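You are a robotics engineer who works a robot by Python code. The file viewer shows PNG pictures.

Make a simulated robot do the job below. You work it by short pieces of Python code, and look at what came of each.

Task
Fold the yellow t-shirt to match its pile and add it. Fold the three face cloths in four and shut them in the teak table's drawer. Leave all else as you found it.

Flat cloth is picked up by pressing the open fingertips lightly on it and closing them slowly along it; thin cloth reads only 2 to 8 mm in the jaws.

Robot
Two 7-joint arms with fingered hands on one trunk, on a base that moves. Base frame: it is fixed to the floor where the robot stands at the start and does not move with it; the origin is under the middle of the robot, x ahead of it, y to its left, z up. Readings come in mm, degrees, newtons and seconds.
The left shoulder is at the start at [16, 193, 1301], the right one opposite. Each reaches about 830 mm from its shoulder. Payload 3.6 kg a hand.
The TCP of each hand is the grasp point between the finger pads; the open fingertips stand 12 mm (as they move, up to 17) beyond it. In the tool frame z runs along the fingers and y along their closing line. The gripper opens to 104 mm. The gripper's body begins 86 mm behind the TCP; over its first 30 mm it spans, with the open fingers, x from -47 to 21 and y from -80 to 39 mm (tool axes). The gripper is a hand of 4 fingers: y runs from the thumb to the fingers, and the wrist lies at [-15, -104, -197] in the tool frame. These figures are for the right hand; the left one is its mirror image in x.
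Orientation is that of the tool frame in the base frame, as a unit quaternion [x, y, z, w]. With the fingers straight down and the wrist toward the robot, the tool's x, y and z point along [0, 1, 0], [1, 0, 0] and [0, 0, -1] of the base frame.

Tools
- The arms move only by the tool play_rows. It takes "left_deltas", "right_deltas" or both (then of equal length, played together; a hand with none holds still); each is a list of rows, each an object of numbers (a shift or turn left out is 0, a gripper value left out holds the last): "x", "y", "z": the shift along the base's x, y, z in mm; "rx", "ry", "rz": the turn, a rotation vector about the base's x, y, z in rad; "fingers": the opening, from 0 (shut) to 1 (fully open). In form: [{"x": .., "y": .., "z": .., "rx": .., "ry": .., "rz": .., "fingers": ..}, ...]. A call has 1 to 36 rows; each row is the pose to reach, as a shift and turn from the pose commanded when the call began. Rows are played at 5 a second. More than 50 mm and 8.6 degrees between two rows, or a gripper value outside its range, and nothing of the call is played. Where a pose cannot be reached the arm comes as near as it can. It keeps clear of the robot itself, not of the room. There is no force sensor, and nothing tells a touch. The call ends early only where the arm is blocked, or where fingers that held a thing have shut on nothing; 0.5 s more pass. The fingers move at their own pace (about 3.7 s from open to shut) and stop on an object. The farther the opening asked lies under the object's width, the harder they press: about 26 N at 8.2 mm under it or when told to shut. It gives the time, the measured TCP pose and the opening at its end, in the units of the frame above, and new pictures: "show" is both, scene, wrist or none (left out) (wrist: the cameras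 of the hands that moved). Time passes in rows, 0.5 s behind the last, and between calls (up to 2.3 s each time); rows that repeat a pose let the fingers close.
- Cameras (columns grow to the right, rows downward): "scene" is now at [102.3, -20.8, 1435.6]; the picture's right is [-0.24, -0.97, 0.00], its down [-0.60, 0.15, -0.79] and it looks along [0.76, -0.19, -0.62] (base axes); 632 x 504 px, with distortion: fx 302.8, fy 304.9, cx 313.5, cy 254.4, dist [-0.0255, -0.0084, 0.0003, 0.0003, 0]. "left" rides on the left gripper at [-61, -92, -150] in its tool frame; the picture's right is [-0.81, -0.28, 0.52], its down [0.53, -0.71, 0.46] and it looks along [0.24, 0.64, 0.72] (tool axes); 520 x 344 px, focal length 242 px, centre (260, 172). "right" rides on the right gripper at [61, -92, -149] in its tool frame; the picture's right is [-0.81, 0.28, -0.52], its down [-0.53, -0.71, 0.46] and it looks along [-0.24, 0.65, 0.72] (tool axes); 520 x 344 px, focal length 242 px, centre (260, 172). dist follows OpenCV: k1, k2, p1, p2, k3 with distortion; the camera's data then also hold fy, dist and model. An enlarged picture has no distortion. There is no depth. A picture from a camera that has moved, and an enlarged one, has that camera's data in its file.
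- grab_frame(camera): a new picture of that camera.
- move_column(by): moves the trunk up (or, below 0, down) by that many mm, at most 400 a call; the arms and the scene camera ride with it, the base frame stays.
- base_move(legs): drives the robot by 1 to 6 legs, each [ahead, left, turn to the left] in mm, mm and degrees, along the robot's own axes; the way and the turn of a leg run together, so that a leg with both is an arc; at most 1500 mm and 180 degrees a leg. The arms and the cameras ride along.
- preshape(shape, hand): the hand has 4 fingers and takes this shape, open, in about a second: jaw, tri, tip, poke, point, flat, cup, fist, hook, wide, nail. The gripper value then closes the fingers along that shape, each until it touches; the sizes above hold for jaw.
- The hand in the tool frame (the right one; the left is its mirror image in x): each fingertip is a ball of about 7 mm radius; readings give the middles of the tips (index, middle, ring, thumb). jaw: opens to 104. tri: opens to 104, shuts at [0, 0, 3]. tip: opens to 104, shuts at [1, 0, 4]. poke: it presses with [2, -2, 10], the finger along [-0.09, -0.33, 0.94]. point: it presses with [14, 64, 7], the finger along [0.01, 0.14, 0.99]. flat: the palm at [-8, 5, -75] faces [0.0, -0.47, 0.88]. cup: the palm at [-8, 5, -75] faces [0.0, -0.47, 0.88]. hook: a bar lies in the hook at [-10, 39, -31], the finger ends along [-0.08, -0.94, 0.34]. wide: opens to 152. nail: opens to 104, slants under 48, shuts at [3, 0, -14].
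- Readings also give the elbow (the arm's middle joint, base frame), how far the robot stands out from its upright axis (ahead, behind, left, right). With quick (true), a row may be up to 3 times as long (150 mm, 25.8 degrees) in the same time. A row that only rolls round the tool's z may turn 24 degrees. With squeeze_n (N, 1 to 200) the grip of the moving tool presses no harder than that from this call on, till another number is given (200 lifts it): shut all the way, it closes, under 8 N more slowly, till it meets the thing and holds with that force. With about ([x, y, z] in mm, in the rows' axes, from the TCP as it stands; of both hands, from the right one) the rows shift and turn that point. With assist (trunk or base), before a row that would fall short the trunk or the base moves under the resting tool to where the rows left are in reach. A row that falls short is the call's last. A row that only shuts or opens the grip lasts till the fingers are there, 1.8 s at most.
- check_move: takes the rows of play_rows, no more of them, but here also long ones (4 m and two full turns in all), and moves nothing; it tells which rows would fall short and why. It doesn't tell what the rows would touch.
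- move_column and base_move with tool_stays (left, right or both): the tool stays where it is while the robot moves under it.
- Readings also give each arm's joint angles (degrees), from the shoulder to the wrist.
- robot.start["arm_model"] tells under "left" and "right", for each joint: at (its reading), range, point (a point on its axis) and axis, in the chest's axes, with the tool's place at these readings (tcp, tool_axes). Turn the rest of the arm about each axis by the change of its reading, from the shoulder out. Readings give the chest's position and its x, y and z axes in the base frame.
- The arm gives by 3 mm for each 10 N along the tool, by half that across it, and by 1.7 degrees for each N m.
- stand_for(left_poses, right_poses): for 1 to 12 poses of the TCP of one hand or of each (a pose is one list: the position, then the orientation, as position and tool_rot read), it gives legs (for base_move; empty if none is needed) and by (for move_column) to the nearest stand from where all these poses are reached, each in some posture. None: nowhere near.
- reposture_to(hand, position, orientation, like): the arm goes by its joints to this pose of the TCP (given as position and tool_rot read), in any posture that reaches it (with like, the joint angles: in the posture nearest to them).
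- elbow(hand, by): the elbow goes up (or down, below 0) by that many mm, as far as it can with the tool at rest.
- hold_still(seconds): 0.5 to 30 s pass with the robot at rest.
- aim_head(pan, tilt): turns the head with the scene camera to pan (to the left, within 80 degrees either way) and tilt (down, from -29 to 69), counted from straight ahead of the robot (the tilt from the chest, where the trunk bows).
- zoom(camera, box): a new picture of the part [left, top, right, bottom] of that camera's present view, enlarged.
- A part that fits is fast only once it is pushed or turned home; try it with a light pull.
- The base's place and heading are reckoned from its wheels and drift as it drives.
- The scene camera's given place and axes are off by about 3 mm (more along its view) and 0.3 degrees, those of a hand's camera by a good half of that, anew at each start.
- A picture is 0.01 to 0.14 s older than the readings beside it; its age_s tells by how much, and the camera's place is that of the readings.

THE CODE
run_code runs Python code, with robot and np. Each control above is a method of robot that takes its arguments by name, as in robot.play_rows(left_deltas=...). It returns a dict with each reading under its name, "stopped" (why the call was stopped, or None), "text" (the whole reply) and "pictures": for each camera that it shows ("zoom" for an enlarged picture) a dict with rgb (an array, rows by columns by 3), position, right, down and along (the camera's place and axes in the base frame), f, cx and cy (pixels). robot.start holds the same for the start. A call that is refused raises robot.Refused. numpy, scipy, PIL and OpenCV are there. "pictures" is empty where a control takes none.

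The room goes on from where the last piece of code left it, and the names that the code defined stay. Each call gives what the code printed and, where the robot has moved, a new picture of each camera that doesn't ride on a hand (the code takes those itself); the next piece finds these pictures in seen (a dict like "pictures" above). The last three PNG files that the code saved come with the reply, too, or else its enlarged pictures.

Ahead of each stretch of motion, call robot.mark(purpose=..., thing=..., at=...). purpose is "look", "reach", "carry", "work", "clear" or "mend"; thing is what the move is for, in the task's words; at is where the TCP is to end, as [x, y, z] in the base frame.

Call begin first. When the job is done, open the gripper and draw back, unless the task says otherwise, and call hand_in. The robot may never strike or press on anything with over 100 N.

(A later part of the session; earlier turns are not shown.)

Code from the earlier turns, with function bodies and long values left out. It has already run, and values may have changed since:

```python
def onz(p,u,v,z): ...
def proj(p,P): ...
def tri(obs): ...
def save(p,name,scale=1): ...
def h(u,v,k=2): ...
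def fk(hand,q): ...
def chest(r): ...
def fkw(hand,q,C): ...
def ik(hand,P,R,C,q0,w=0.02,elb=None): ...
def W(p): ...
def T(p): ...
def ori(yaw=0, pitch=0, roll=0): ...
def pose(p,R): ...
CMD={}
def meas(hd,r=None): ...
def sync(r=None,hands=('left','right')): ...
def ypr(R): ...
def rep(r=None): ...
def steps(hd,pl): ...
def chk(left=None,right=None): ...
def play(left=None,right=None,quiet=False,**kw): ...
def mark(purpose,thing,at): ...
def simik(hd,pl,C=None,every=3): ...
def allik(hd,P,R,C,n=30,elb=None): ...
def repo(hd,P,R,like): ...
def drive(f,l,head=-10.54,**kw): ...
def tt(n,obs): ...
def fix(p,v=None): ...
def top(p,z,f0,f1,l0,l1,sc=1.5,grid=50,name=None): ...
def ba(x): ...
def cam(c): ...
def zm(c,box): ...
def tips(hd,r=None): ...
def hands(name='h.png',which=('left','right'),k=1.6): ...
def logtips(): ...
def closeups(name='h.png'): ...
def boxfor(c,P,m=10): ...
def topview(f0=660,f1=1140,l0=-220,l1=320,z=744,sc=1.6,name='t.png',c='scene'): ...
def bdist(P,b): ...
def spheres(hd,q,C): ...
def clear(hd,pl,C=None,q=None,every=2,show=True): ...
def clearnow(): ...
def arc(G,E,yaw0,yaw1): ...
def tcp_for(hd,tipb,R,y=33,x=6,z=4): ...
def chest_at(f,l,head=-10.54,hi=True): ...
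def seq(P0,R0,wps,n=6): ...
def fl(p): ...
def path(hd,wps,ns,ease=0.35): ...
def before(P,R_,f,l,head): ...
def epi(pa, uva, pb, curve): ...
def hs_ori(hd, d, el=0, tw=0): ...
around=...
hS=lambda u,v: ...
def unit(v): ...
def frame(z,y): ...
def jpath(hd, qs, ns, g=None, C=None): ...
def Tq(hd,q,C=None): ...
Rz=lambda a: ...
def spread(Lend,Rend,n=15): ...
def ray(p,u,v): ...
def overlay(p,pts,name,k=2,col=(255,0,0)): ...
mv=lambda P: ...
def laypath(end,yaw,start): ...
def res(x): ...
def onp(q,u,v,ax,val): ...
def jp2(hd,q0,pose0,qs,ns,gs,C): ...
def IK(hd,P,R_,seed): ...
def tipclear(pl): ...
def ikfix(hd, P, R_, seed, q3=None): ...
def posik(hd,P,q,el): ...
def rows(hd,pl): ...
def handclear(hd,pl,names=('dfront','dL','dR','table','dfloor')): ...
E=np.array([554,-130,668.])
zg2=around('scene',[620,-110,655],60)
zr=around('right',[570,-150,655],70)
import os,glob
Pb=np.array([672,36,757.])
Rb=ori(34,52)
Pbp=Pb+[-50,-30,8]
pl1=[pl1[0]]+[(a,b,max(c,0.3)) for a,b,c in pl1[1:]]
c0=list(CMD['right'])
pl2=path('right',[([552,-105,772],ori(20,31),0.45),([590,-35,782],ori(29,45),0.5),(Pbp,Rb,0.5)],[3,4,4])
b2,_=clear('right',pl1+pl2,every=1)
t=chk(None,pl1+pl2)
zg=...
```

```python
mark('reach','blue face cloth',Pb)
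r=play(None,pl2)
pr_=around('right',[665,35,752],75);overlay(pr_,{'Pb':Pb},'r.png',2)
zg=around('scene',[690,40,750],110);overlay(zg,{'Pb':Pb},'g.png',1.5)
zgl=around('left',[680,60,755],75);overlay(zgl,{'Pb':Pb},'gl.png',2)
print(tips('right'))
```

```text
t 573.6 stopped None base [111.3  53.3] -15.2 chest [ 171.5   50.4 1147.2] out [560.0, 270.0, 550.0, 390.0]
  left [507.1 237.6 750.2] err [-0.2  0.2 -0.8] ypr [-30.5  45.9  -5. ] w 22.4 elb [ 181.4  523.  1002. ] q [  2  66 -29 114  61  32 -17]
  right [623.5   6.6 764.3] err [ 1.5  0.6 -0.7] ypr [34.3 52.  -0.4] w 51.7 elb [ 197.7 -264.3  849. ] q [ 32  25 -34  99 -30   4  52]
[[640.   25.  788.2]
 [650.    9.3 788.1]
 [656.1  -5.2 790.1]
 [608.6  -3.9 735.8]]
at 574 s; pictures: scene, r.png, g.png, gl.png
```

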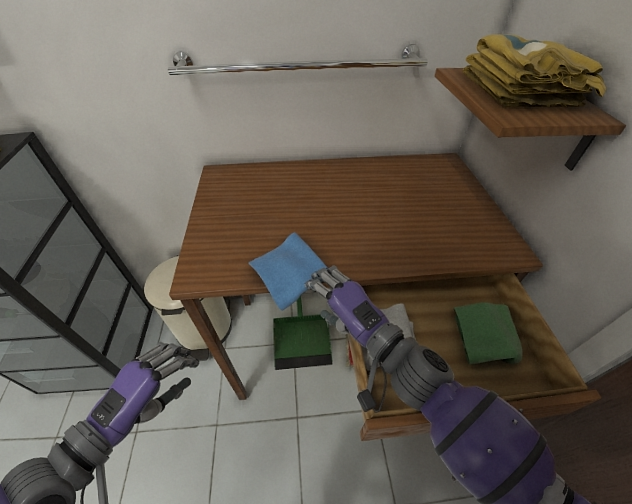

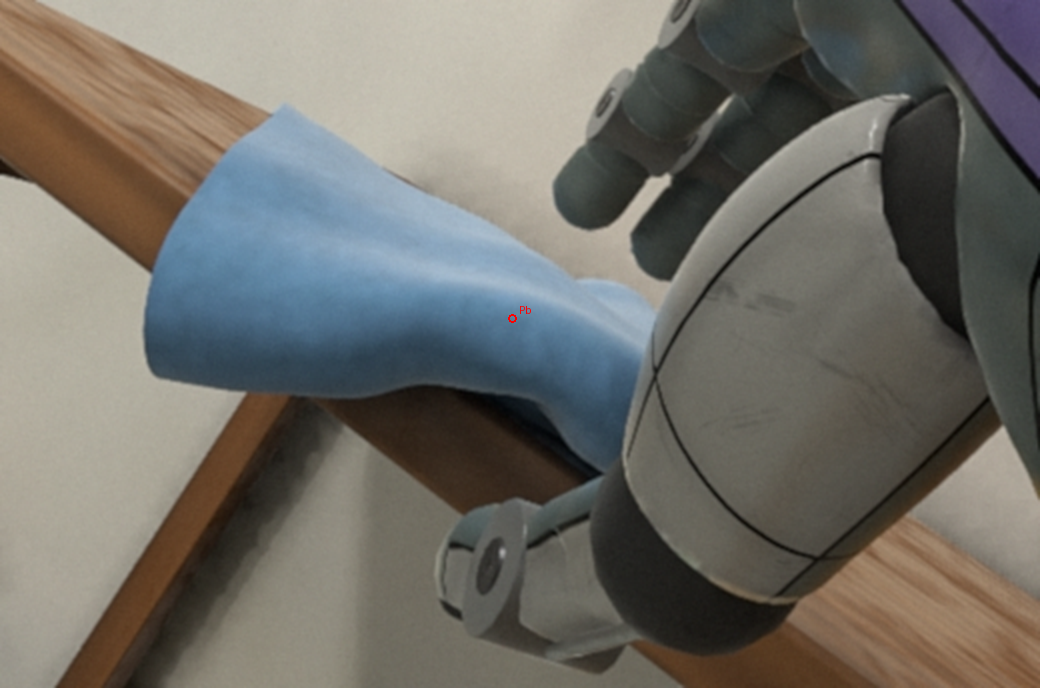

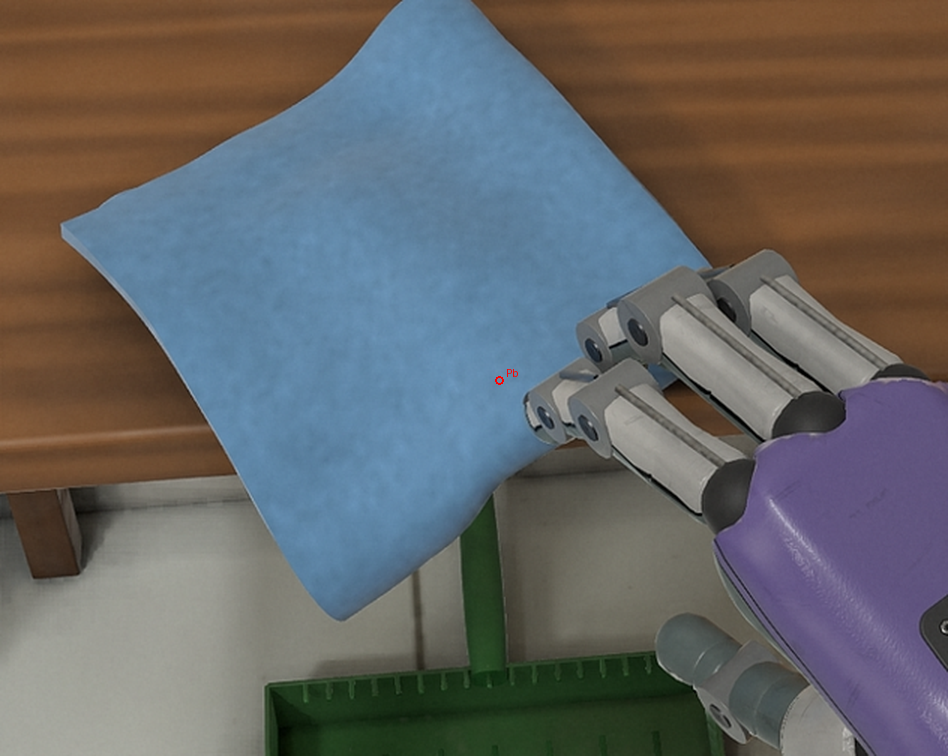

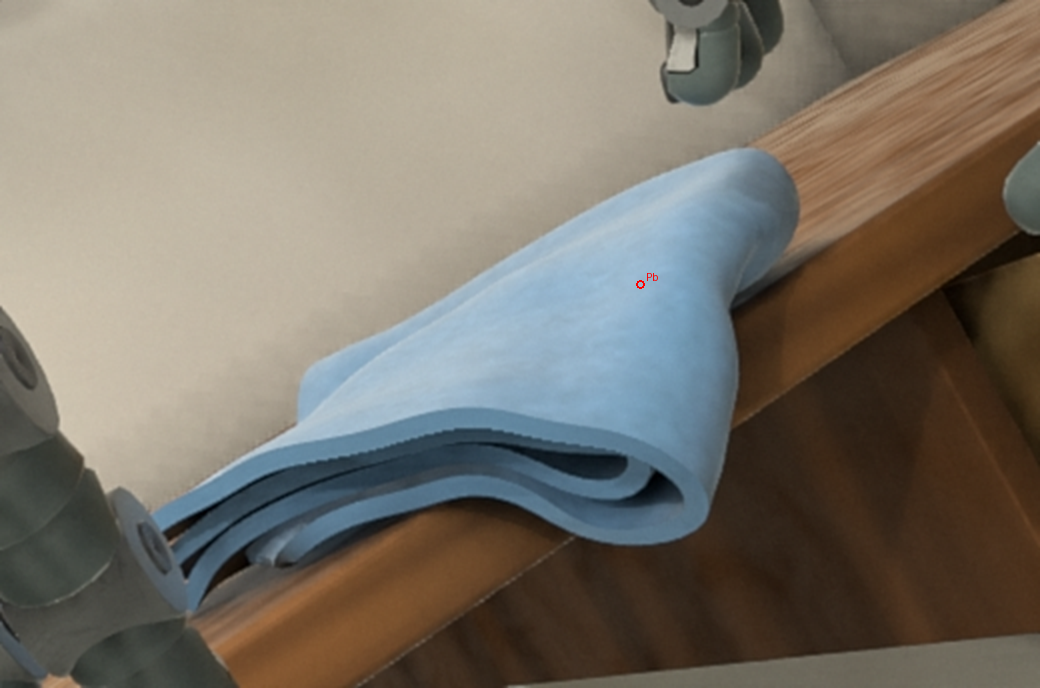

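```python
Pb=np.array([674,39,757.])
mark('reach','blue face cloth',Pb)
pl=path('right',[([651,24,759],Rb,0.48),(Pb,Rb,0.42)],[2,3])+[(Pb,Rb,0.0)]
r=play(None,pl)
pr_=around('right',[670,35,752],75);save(pr_,'r.png',2)
zg=around('scene',[700,40,750],110);save(zg,'g.png',1.5)
zgl=around('left',[685,65,755],75);save(zgl,'gl.png',2)
print(tips('right'))
```

```text
t 577.8 stopped None base [111.3  53.3] -15.2 chest [ 171.    50.3 1147.2] out [590.0, 270.0, 550.0, 350.0]
  left [506.8 237.5 750.4] err [-0.5  0.1 -0.6] ypr [-30.3  45.9  -5.1] w 22.4 elb [ 181.4  523.  1002. ] q [  2  66 -29 114  61  32 -17]
  right [675.1  40.7 758.6] err [1.1 1.7 1.6] ypr [34.4 52.2 -0.3] w 0.0 elb [ 249.  -228.3  845. ] q [ 42  18 -38  87 -30   6  51]
[[678.   49.6 760.3]
 [689.5  32.1 759.1]
 [692.1  18.6 759.1]
 [670.9  36.5 745.8]]
at 578 s; pictures: scene, r.png, g.png, gl.png
```

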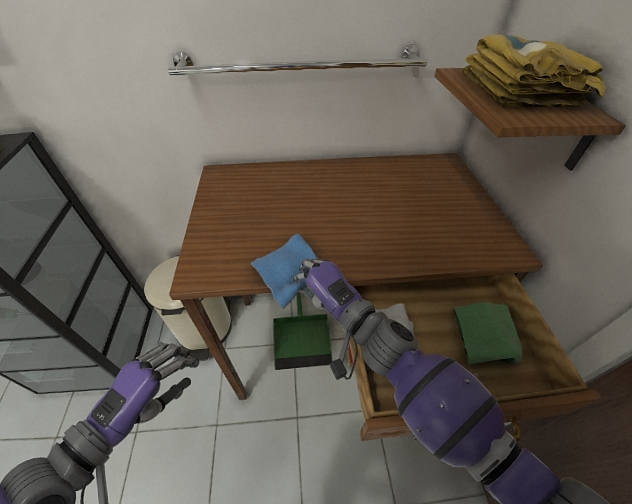

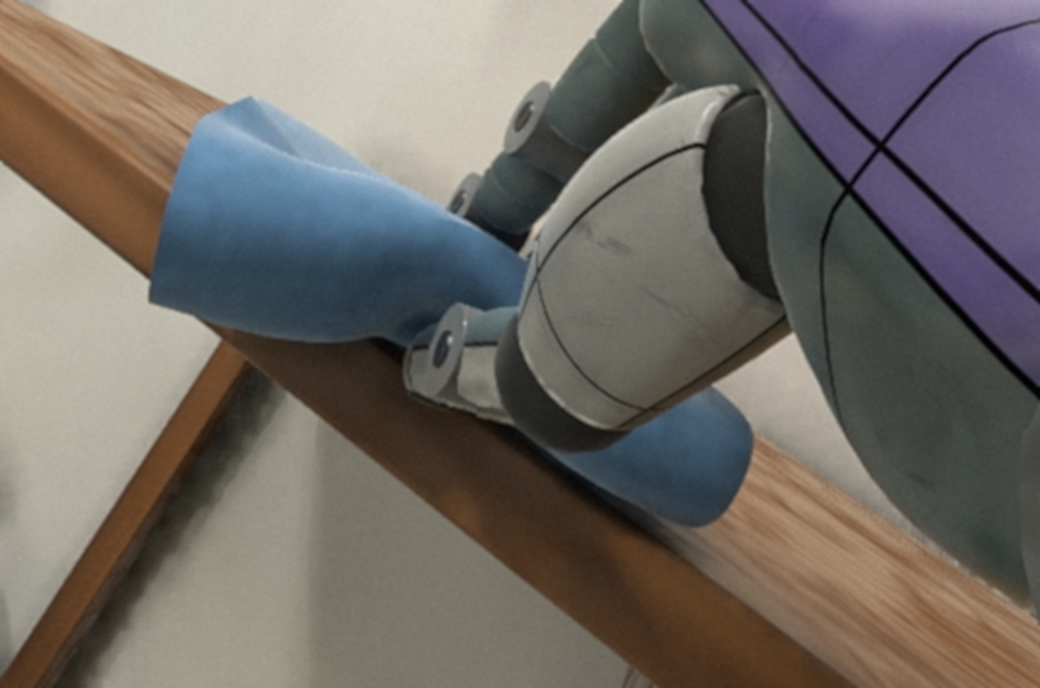

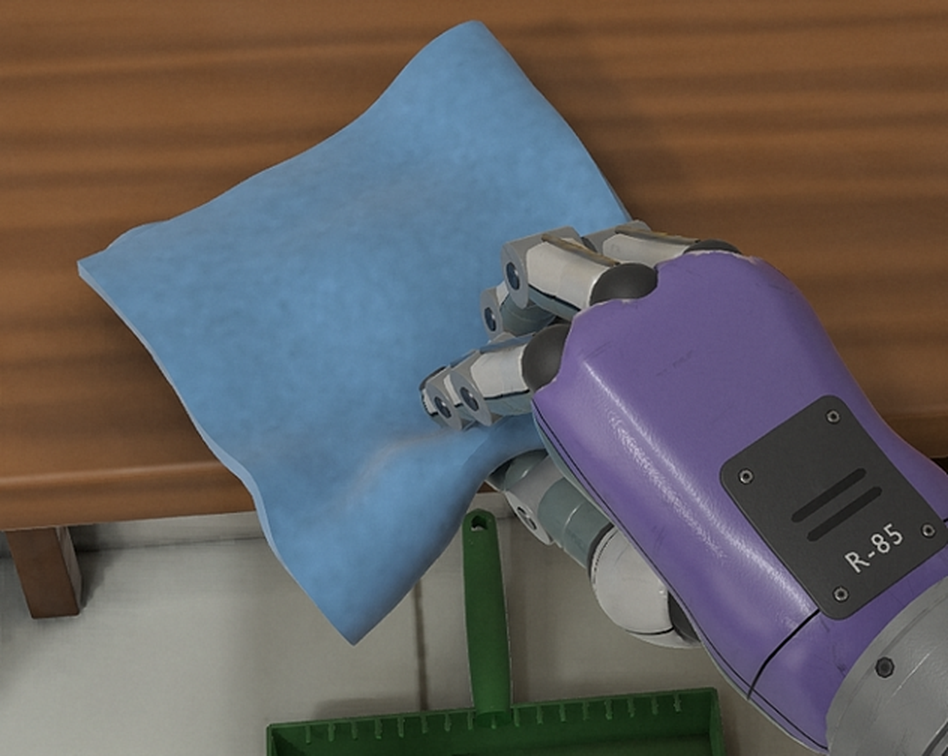

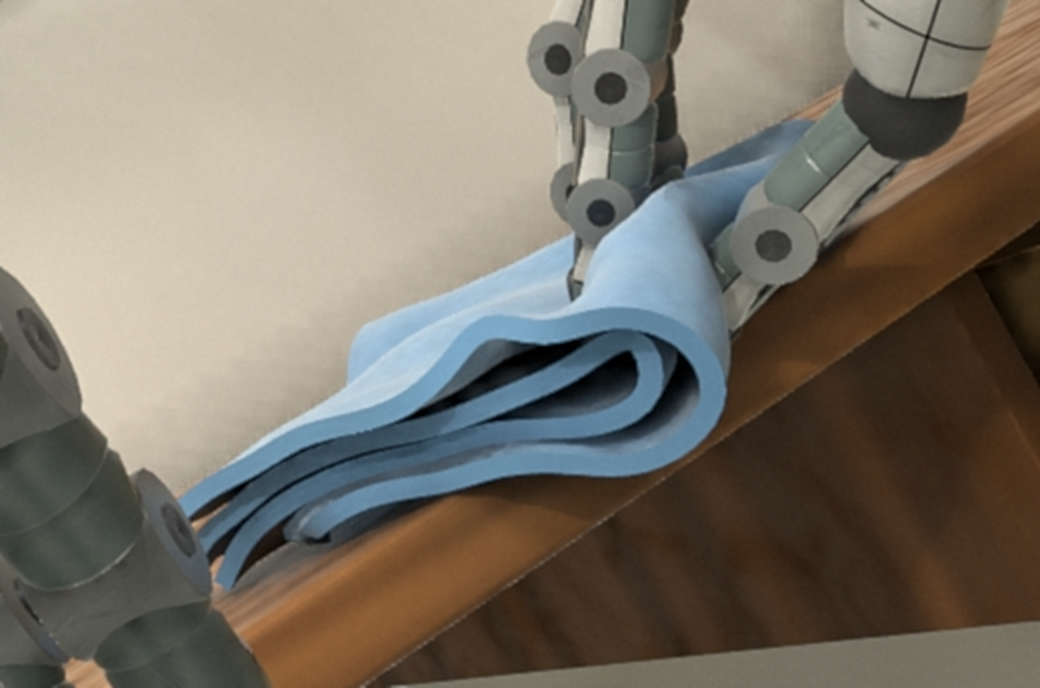

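```python
E=np.array([558,-251,672.])
pl=path('right',[([672,15,766],ori(31,51),0),([670,-120,768],ori(16,49),0),([654,-251,766],ori(7,44),0)],[3,7,8])
b,q=clear('right',pl,every=1);handclear('right',pl);t=chk(None,pl)
if 'every row' in t and min(v[0] for v in b.values())>=12:
    mark('carry','blue face cloth',E)
    r=play(None,pl)
    zg=around('scene',[690,-250,740],115);save(zg,'g.png',1.5)
    zgl=around('left',[680,-230,750],80);save(zgl,'gl.png',2)
    q=topview(560,860,-420,-80,755,2.2,'t.png')
```

```text
right ikerr 0.0 q [ 25  39 -14  99 -22  -6  59] elb [ 164. -334.  889.] {'table': (51, 'knuckle', 0), 'dfront': (32, 'fore', 0), 'dL': (28, 'wrist', 0)}
{'dfront': (56, 'wr', 0), 'dL': (40, 'wr', 0), 'dR': (141, 'wr', 17), 'table': (30, 'thumbmid', 0), 'dfloor': (109, 'wr', 0)}
right rows 18 max step (np.float64(22.1), np.float64(2.2))
every row is in reach
t 581.9 stopped None base [111.3  53.3] -15.2 chest [ 171.3   50.4 1147.2] out [590.0, 270.0, 550.0, 450.0]
  left [507.  237.5 750.3] err [-0.3  0.1 -0.7] ypr [-30.5  45.9  -5. ] w 22.4 elb [ 181.4  523.  1002. ] q [  2  66 -29 114  61  32 -17]
  right [ 654.5 -250.7  765.7] err [ 0.5  0.3 -0.3] ypr [ 6.8 44.4 -0. ] w 0.0 elb [ 162.9 -328.8  885. ] q [ 25  38 -13  99 -19  -5  55]
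at 582 s; pictures: scene, g.png, gl.png, t.png
```

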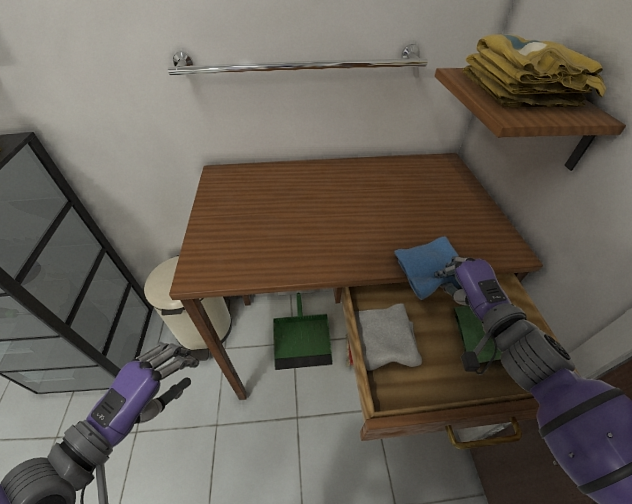

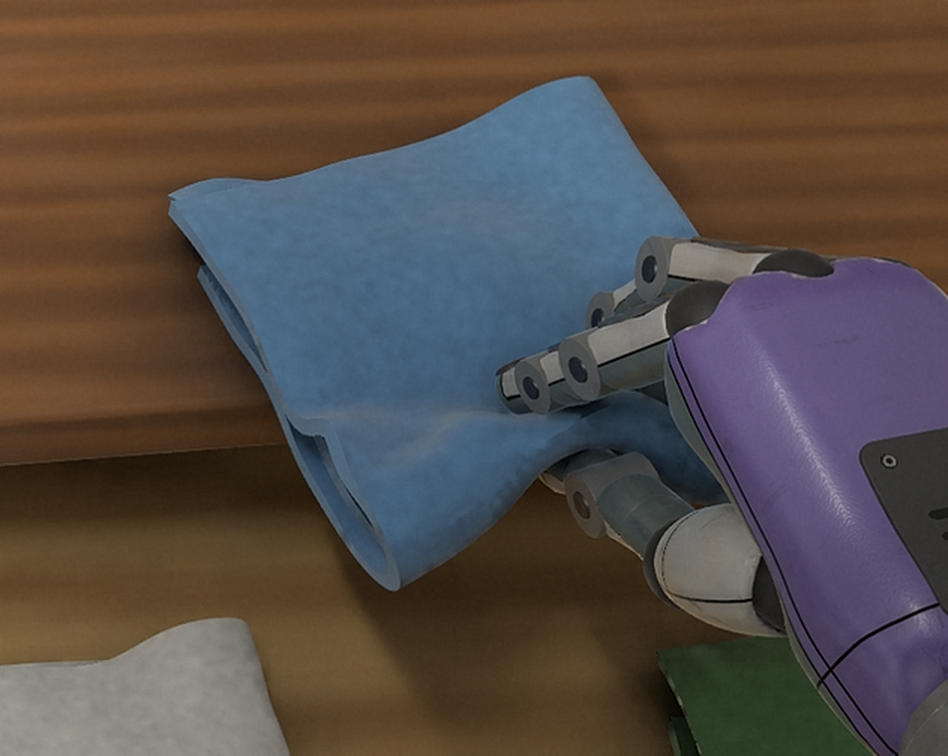

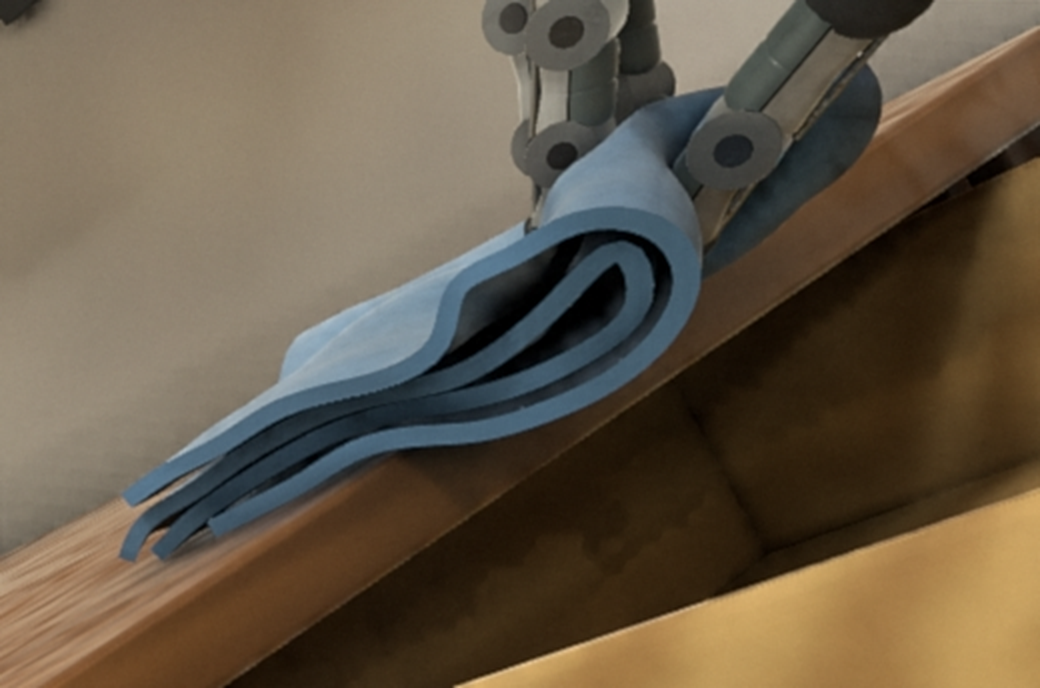

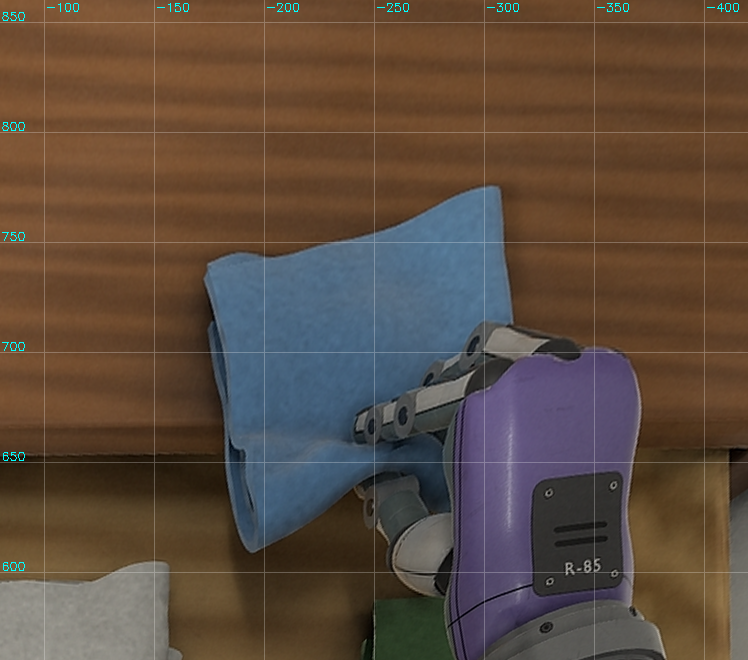

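```python
zg=around('scene',[590,-140,655],80);save(zg,'g.png',1.7)
q=topview(420,720,-480,-40,655,2.2,'t.png')
p=cam('right');save(p,'r.png',2)
```

```text
at 582 s; pictures: g.png, t.png, r.png
```

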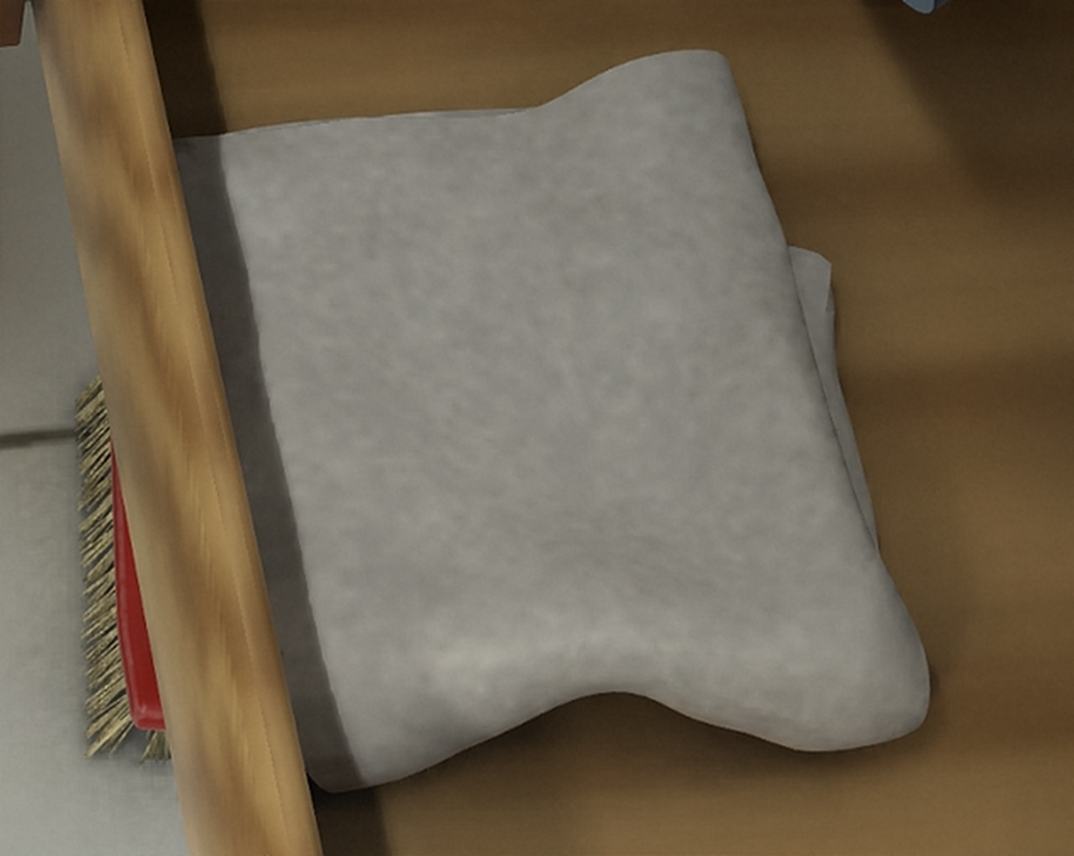

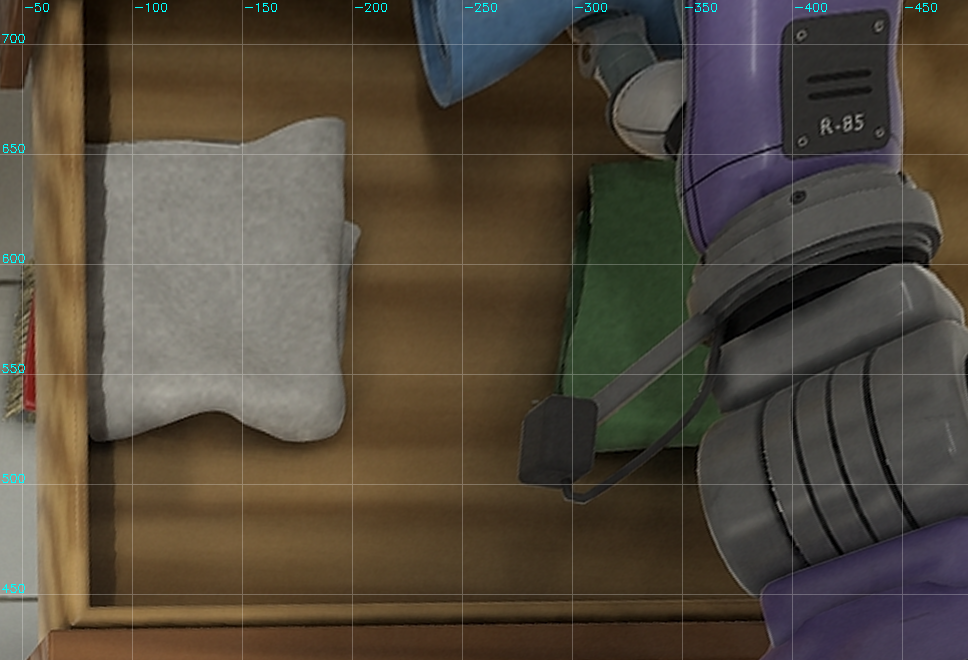

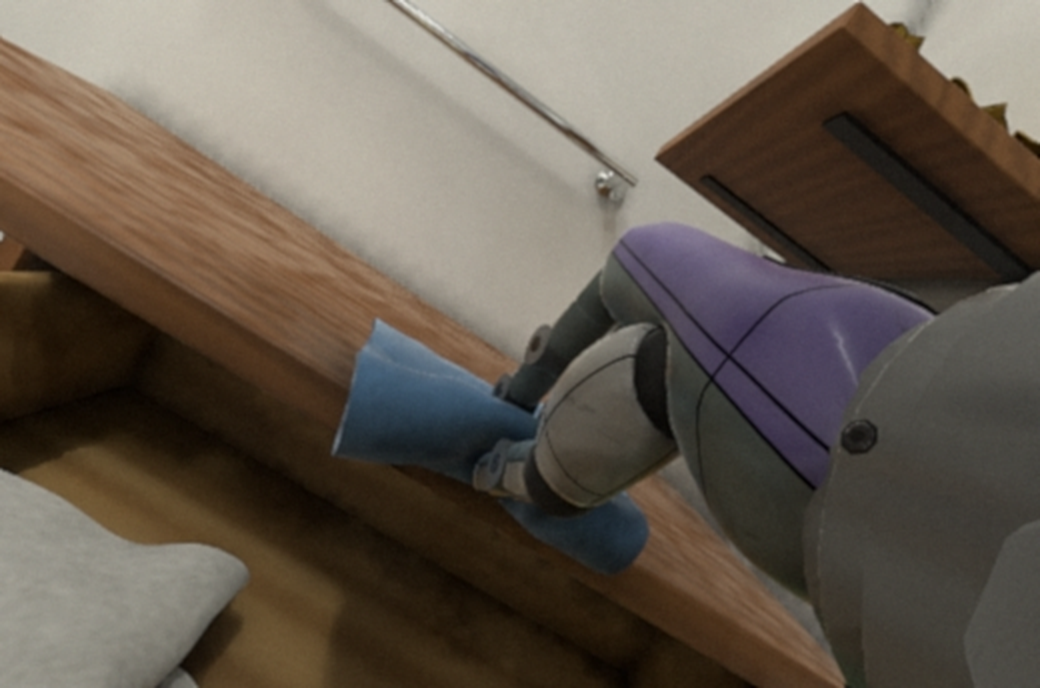

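```python
E=np.array([556,-252,672.])
pl=path('right',[([633,-252,744],ori(3,37),0),([609,-252,710],ori(2,30),0),([584,-252,683],ori(2,27),0),(E,ori(2,26),0)],[3,3,3,4])
b,q=clear('right',pl,every=1);handclear('right',pl);t=chk(None,pl)
if 'every row' in t and min(v[0] for v in b.values())>=12:
    mark('carry','blue face cloth',E)
    r=play(None,pl)
    zg=around('scene',[600,-250,670],130);save(zg,'g.png',1.5)
    p=cam('right');save(p,'r.png',2)
    q=topview(420,720,-480,-40,660,2.2,'t.png')
```

```text
right ikerr 0.0 q [ 13  42 -16 105 -16 -19  56] elb [ 114. -343.  903.] {'table': (45, 'knuckle', 5), 'dfront': (20, 'flange', 12), 'dbar': (61, 'flange', 12), 'dfloor': (65, 'knuckle', 12)}
{'dfront': (23, 'fl', 12), 'dL': (119, 'cam', 10), 'dR': (142, 'bodyx', 11), 'table': (48, 'knuckle', 4), 'dfloor': (37, 'thumbmid', 12)}
right rows 13 max step (np.float64(14.6), np.float64(2.7))
every row is in reach
t 584.8 stopped None base [111.3  53.3] -15.2 chest [ 171.3   50.3 1147.2] out [500.0, 270.0, 550.0, 470.0]
  left [506.9 237.5 750.3] err [-0.4  0.1 -0.7] ypr [-30.3  45.9  -5.1] w 22.4 elb [ 181.4  523.  1002. ] q [  2  66 -29 114  61  32 -17]
  right [ 557.2 -251.7  671.4] err [ 1.2  0.3 -0.6] ypr [ 1.9 26.5 -0. ] w 0.0 elb [ 112.7 -338.1  900. ] q [ 13  41 -16 105 -16 -18  55]
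at 585 s; pictures: scene, g.png, r.png, t.png
```

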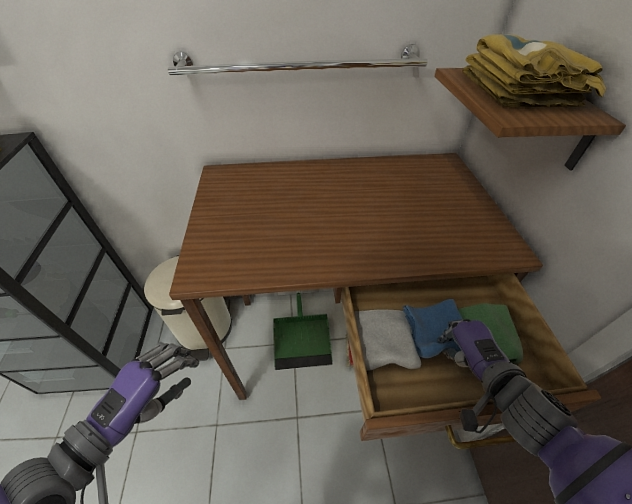

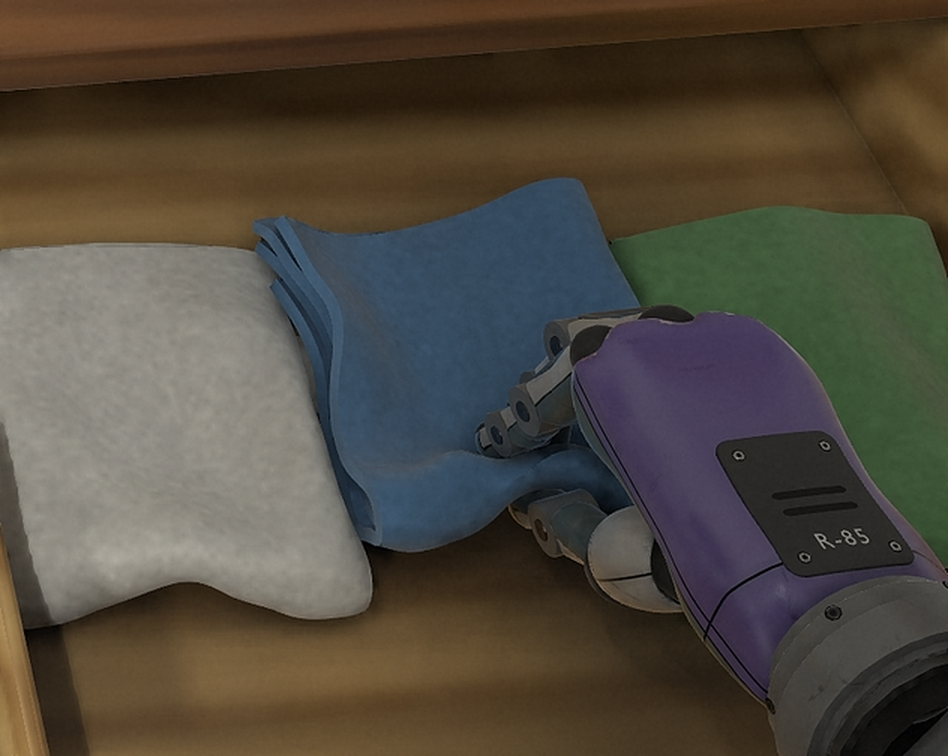

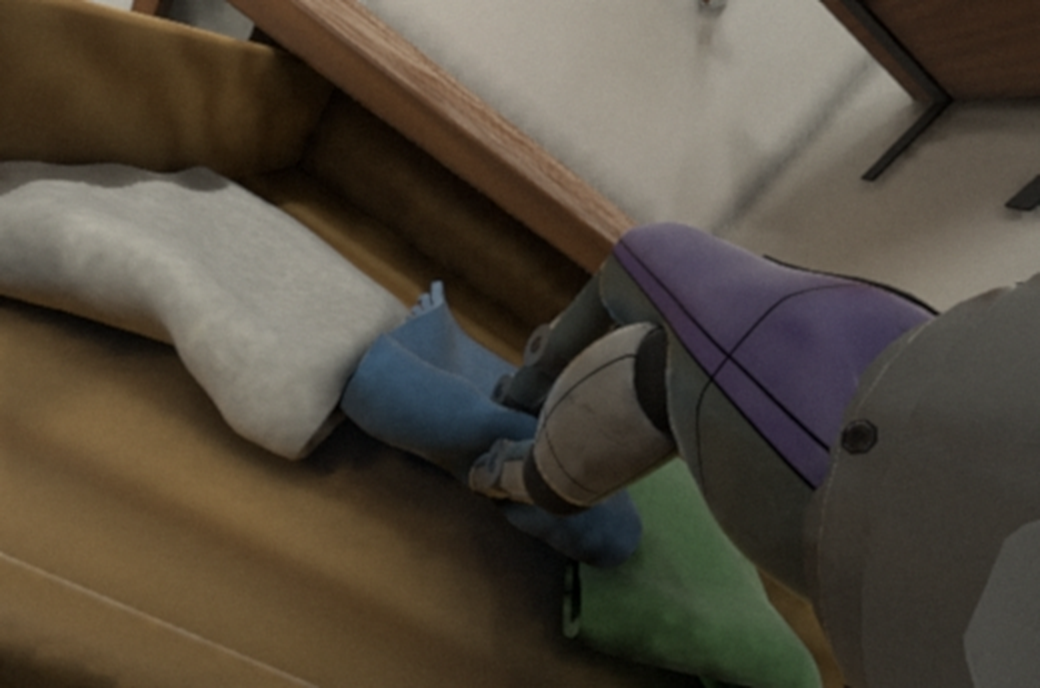

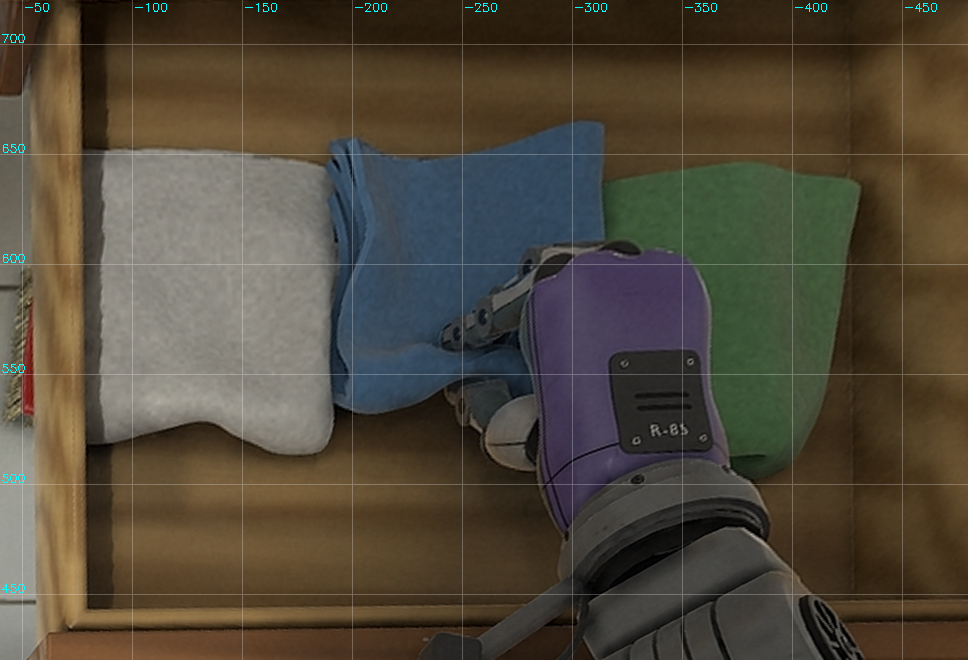

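```python
E2=np.array([553,-263,672.])
pl0=path('right',[(E2,ori(1,26),0)],[2])
c0=list(CMD['right']);CMD['right']=[E2,ori(1,26),0.3]
pl1=[(E2,ori(1,26),0.3)]+path('right',[(E2+[-18,0,7],ori(1,22),0.34),(E2+[-24,2,50],ori(1,26),0.4)],[3,3]);CMD['right']=c0
handclear('right',pl0+pl1);b,_=clear('right',pl0+pl1,every=1);t=chk(None,pl0+pl1)
if 'every row' in t and min(v[0] for v in b.values())>=12:
    mark('carry','blue face cloth',E2);r=play(None,pl0)
    mark('clear','blue face cloth',pl1[-1][0]);r=play(None,pl1)
    zg=around('scene',[600,-250,670],130);save(zg,'g.png',1.5)
    p=cam('right');save(p,'r.png',2)
```

```text
{'dfront': (15, 'body2', 4), 'dL': (124, 'cam', 0), 'dR': (133, 'bodyx', 2), 'table': (94, 'knuckle', 2), 'dfloor': (32, 'thumbmid', 2)}
right ikerr 0.0 q [  4  49  -9 118 -13 -25  57] elb [  86. -368.  937.] {'dfront': (20, 'hand', 2), 'dbar': (61, 'flange', 2), 'dfloor': (65, 'knuckle', 2)}
right rows 9 max step (np.float64(17.9), np.float64(1.3))
every row is in reach
t 585.6 stopped None base [111.3  53.3] -15.2 chest [ 171.3   50.3 1147.2] out [500.0, 270.0, 550.0, 470.0]
  left [507.  237.5 750.3] err [-0.3  0.1 -0.7] ypr [-30.5  45.9  -5. ] w 22.4 elb [ 181.4  523.  1002. ] q [  2  66 -29 114  61  32 -17]
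  right [ 554.2 -262.   671.5] err [ 1.2  1.  -0.5] ypr [ 1.  26.3  0.1] w 0.0 elb [ 109.2 -340.8  903. ] q [ 12  42 -14 104 -16 -18  55]
t 588.1 stopped None base [111.3  53.3] -15.2 chest [ 171.6   50.2 1146.7] out [490.0, 270.0, 550.0, 500.0]
  left [507.1 237.5 750.2] err [-0.2  0.1 -0.8] ypr [-30.5  45.9  -5. ] w 22.4 elb [ 181.4  523.  1002. ] q [  2  66 -29 114  61  32 -17]
  right [ 530.3 -260.2  721.8] err [ 1.3  0.8 -0.2] ypr [ 1.  26.1 -0.1] w 39.1 elb [  88.  -369.1  937. ] q [  4  49 -10 118 -14 -25  59]
at 588 s; pictures: scene, g.png, r.png
```

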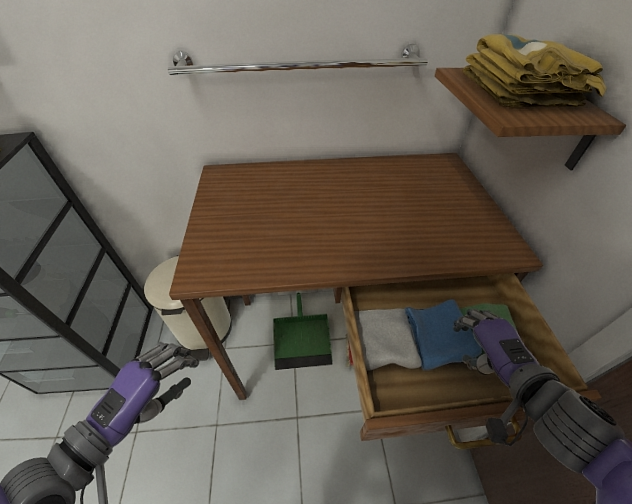

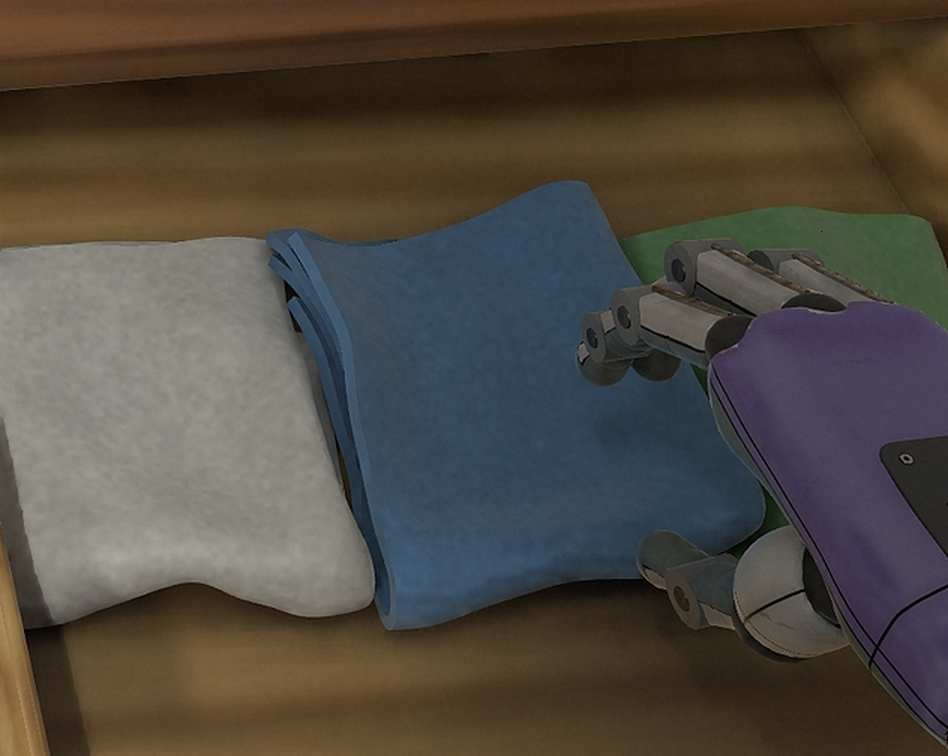

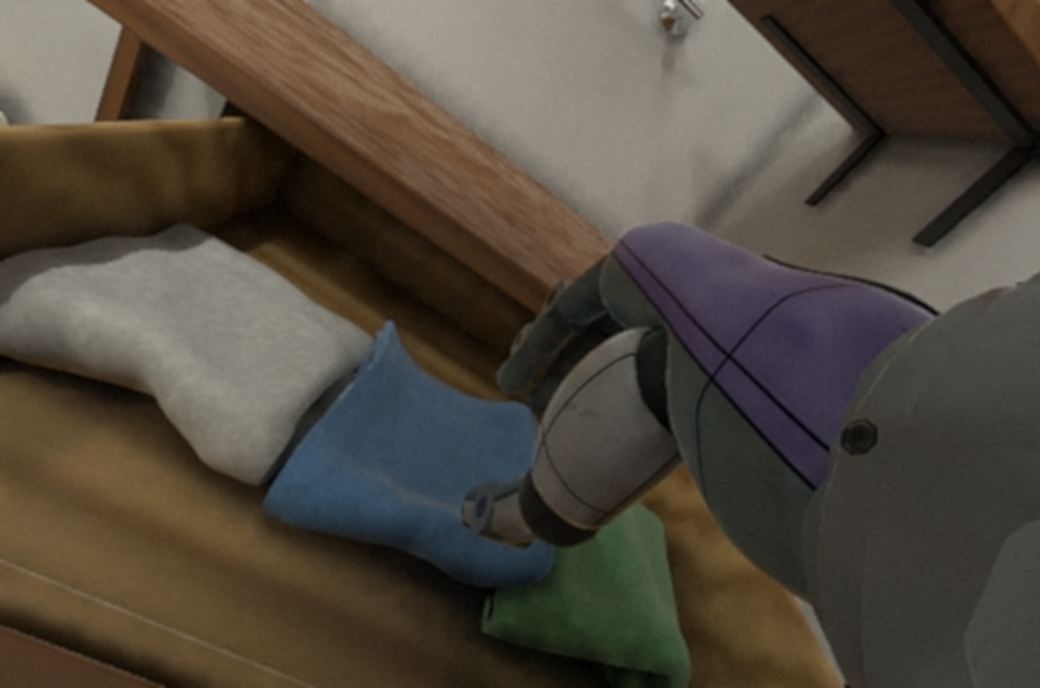

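```python
Rp=ori(0,66);Pp=np.array([380,-250,702.])
pl=path('right',[([505,-258,765],ori(1,38),0.28),([430,-253,768],ori(0,54),0.12),([388,-250,740],ori(0,63),0.03),(Pp,Rp,0.0)],[3,4,3,3])
handclear('right',pl,names=('dfront','dbar','dR'));b,q=clear('right',pl,every=1);tipclear(pl)
push=[(Pp+np.array([1,0.016,0])*d,Rp,0.0) for d in np.arange(20,295,25)]
t=chk(None,pl+push);simik('right',pl+push)
```

```text
{'dfront': (39, 'thumbbase', 0), 'dbar': (19, 'thumbmid', 12), 'dR': (159, 'bodyx', 0)}
right ikerr 0.0 q [-10  -1  24  90 -22  60  32] elb [ -11. -135.  883.] {'dfront': (43, 'knuckle', 12), 'dbar': (53, 'knuckle', 12)}
0 [ 523. -260.  737.] [110, 111, 110, 60, 118, 119]
1 [ 515. -259.  755.] [107, 107, 107, 59, 118, 118]
2 [ 505. -258.  765.] [101, 101, 101, 57, 114, 114]
3 [ 490. -257.  766.] [87, 88, 88, 48, 102, 102]
4 [ 470. -256.  767.] [72, 72, 72, 36, 90, 90]
5 [ 449. -254.  768.] [59, 59, 60, 30, 81, 81]
6 [ 430. -253.  768.] [53, 52, 54, 31, 79, 79]
7 [ 413. -252.  763.] [47, 46, 48, 27, 72, 72]
8 [ 397. -251.  752.] [35, 34, 36, 19, 61, 61]
9 [ 388. -250.  740.] [23, 23, 26, 16, 53, 53]
10 [ 384. -250.  727.] [14, 13, 17, 15, 44, 44]
11 [ 382. -250.  713.] [9, 8, 12, 17, 37, 37]
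12 [ 380. -250.  702.] [11, 10, 14, 9, 34, 34]
right rows 24 max step (np.float64(25.0), np.float64(4.0))
every row is in reach
0 [ -1.  46.  -4. 120. -18. -22.  59.] 0.0 elb [  66.3 -356.3  933.4]
3 [-12.  28.   9. 123. -28.  -3.  56.] 0.0 elb [  -0.  -279.3  913.9]
6 [-18.   7.  19. 118. -28.  26.  45.] 0.0 elb [ -41.1 -172.9  910.1]
9 [-16.  -1.  23. 103. -23.  49.  36.] 0.0 elb [ -34.  -134.6  901.8]
12 [-10.  -1.  24.  90. -22.  60.  32.] 0.0 elb [ -10.9 -134.9  883.3]
15 [ -2.   0.  21.  89. -24.  52.  32.] 0.0 elb [  28.  -143.5  859. ]
18 [  8.   2.  18.  85. -26.  46.  32.] 0.0 elb [  80.4 -153.6  837.5]
21 [ 20.   3.  16.  76. -28.  42.  31.] 0.0 elb [ 143.  -162.7  825.3]
23 [ 29.   3.  15.  68. -28.  41.  30.] 0.0 elb [ 190.2 -168.   824.7]
at 588 s; pictures: scene
```

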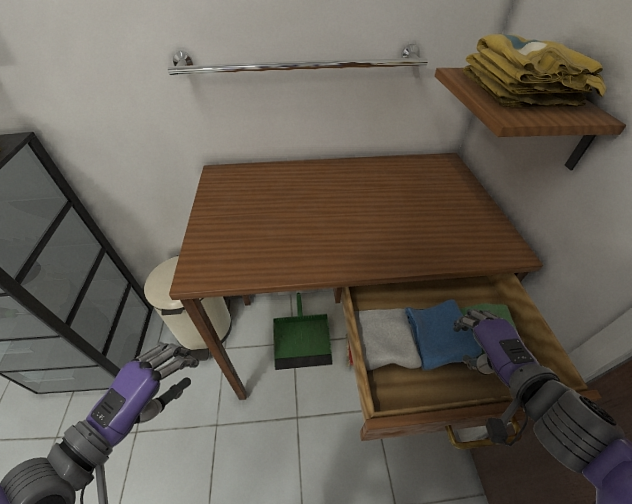

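```python
mark('reach',"teak table's drawer",Pp)
r=play(None,pl)
zg=around('scene',[590,-255,660],175);save(zg,'g.png',1.9)
q=topview(400,720,-480,-40,660,2.2,'t.png')
p=cam('right');save(p,'r.png',2)
print(tips('right'))
```

```text
t 591.2 stopped None base [111.3  53.3] -15.2 chest [ 171.4   50.3 1147.2] out [420.0, 270.0, 550.0, 370.0]
  left [507.  237.5 750.3] err [-0.3  0.  -0.7] ypr [-30.5  45.9  -5. ] w 22.4 elb [ 181.4  523.  1002. ] q [  2  66 -29 114  61  32 -17]
  right [ 381.1 -248.9  701.7] err [ 1.1  1.1 -0.3] ypr [ 0.2 66.2 -0.3] w 0.0 elb [ -19.5 -163.3  891. ] q [-12   5  17  90 -11  58  24]
[[ 386.4 -240.8  704.5]
 [ 385.6 -259.8  704.1]
 [ 382.7 -276.9  705.1]
 [ 381.4 -248.6  699.5]]
at 591 s; pictures: scene, g.png, t.png, r.png
```

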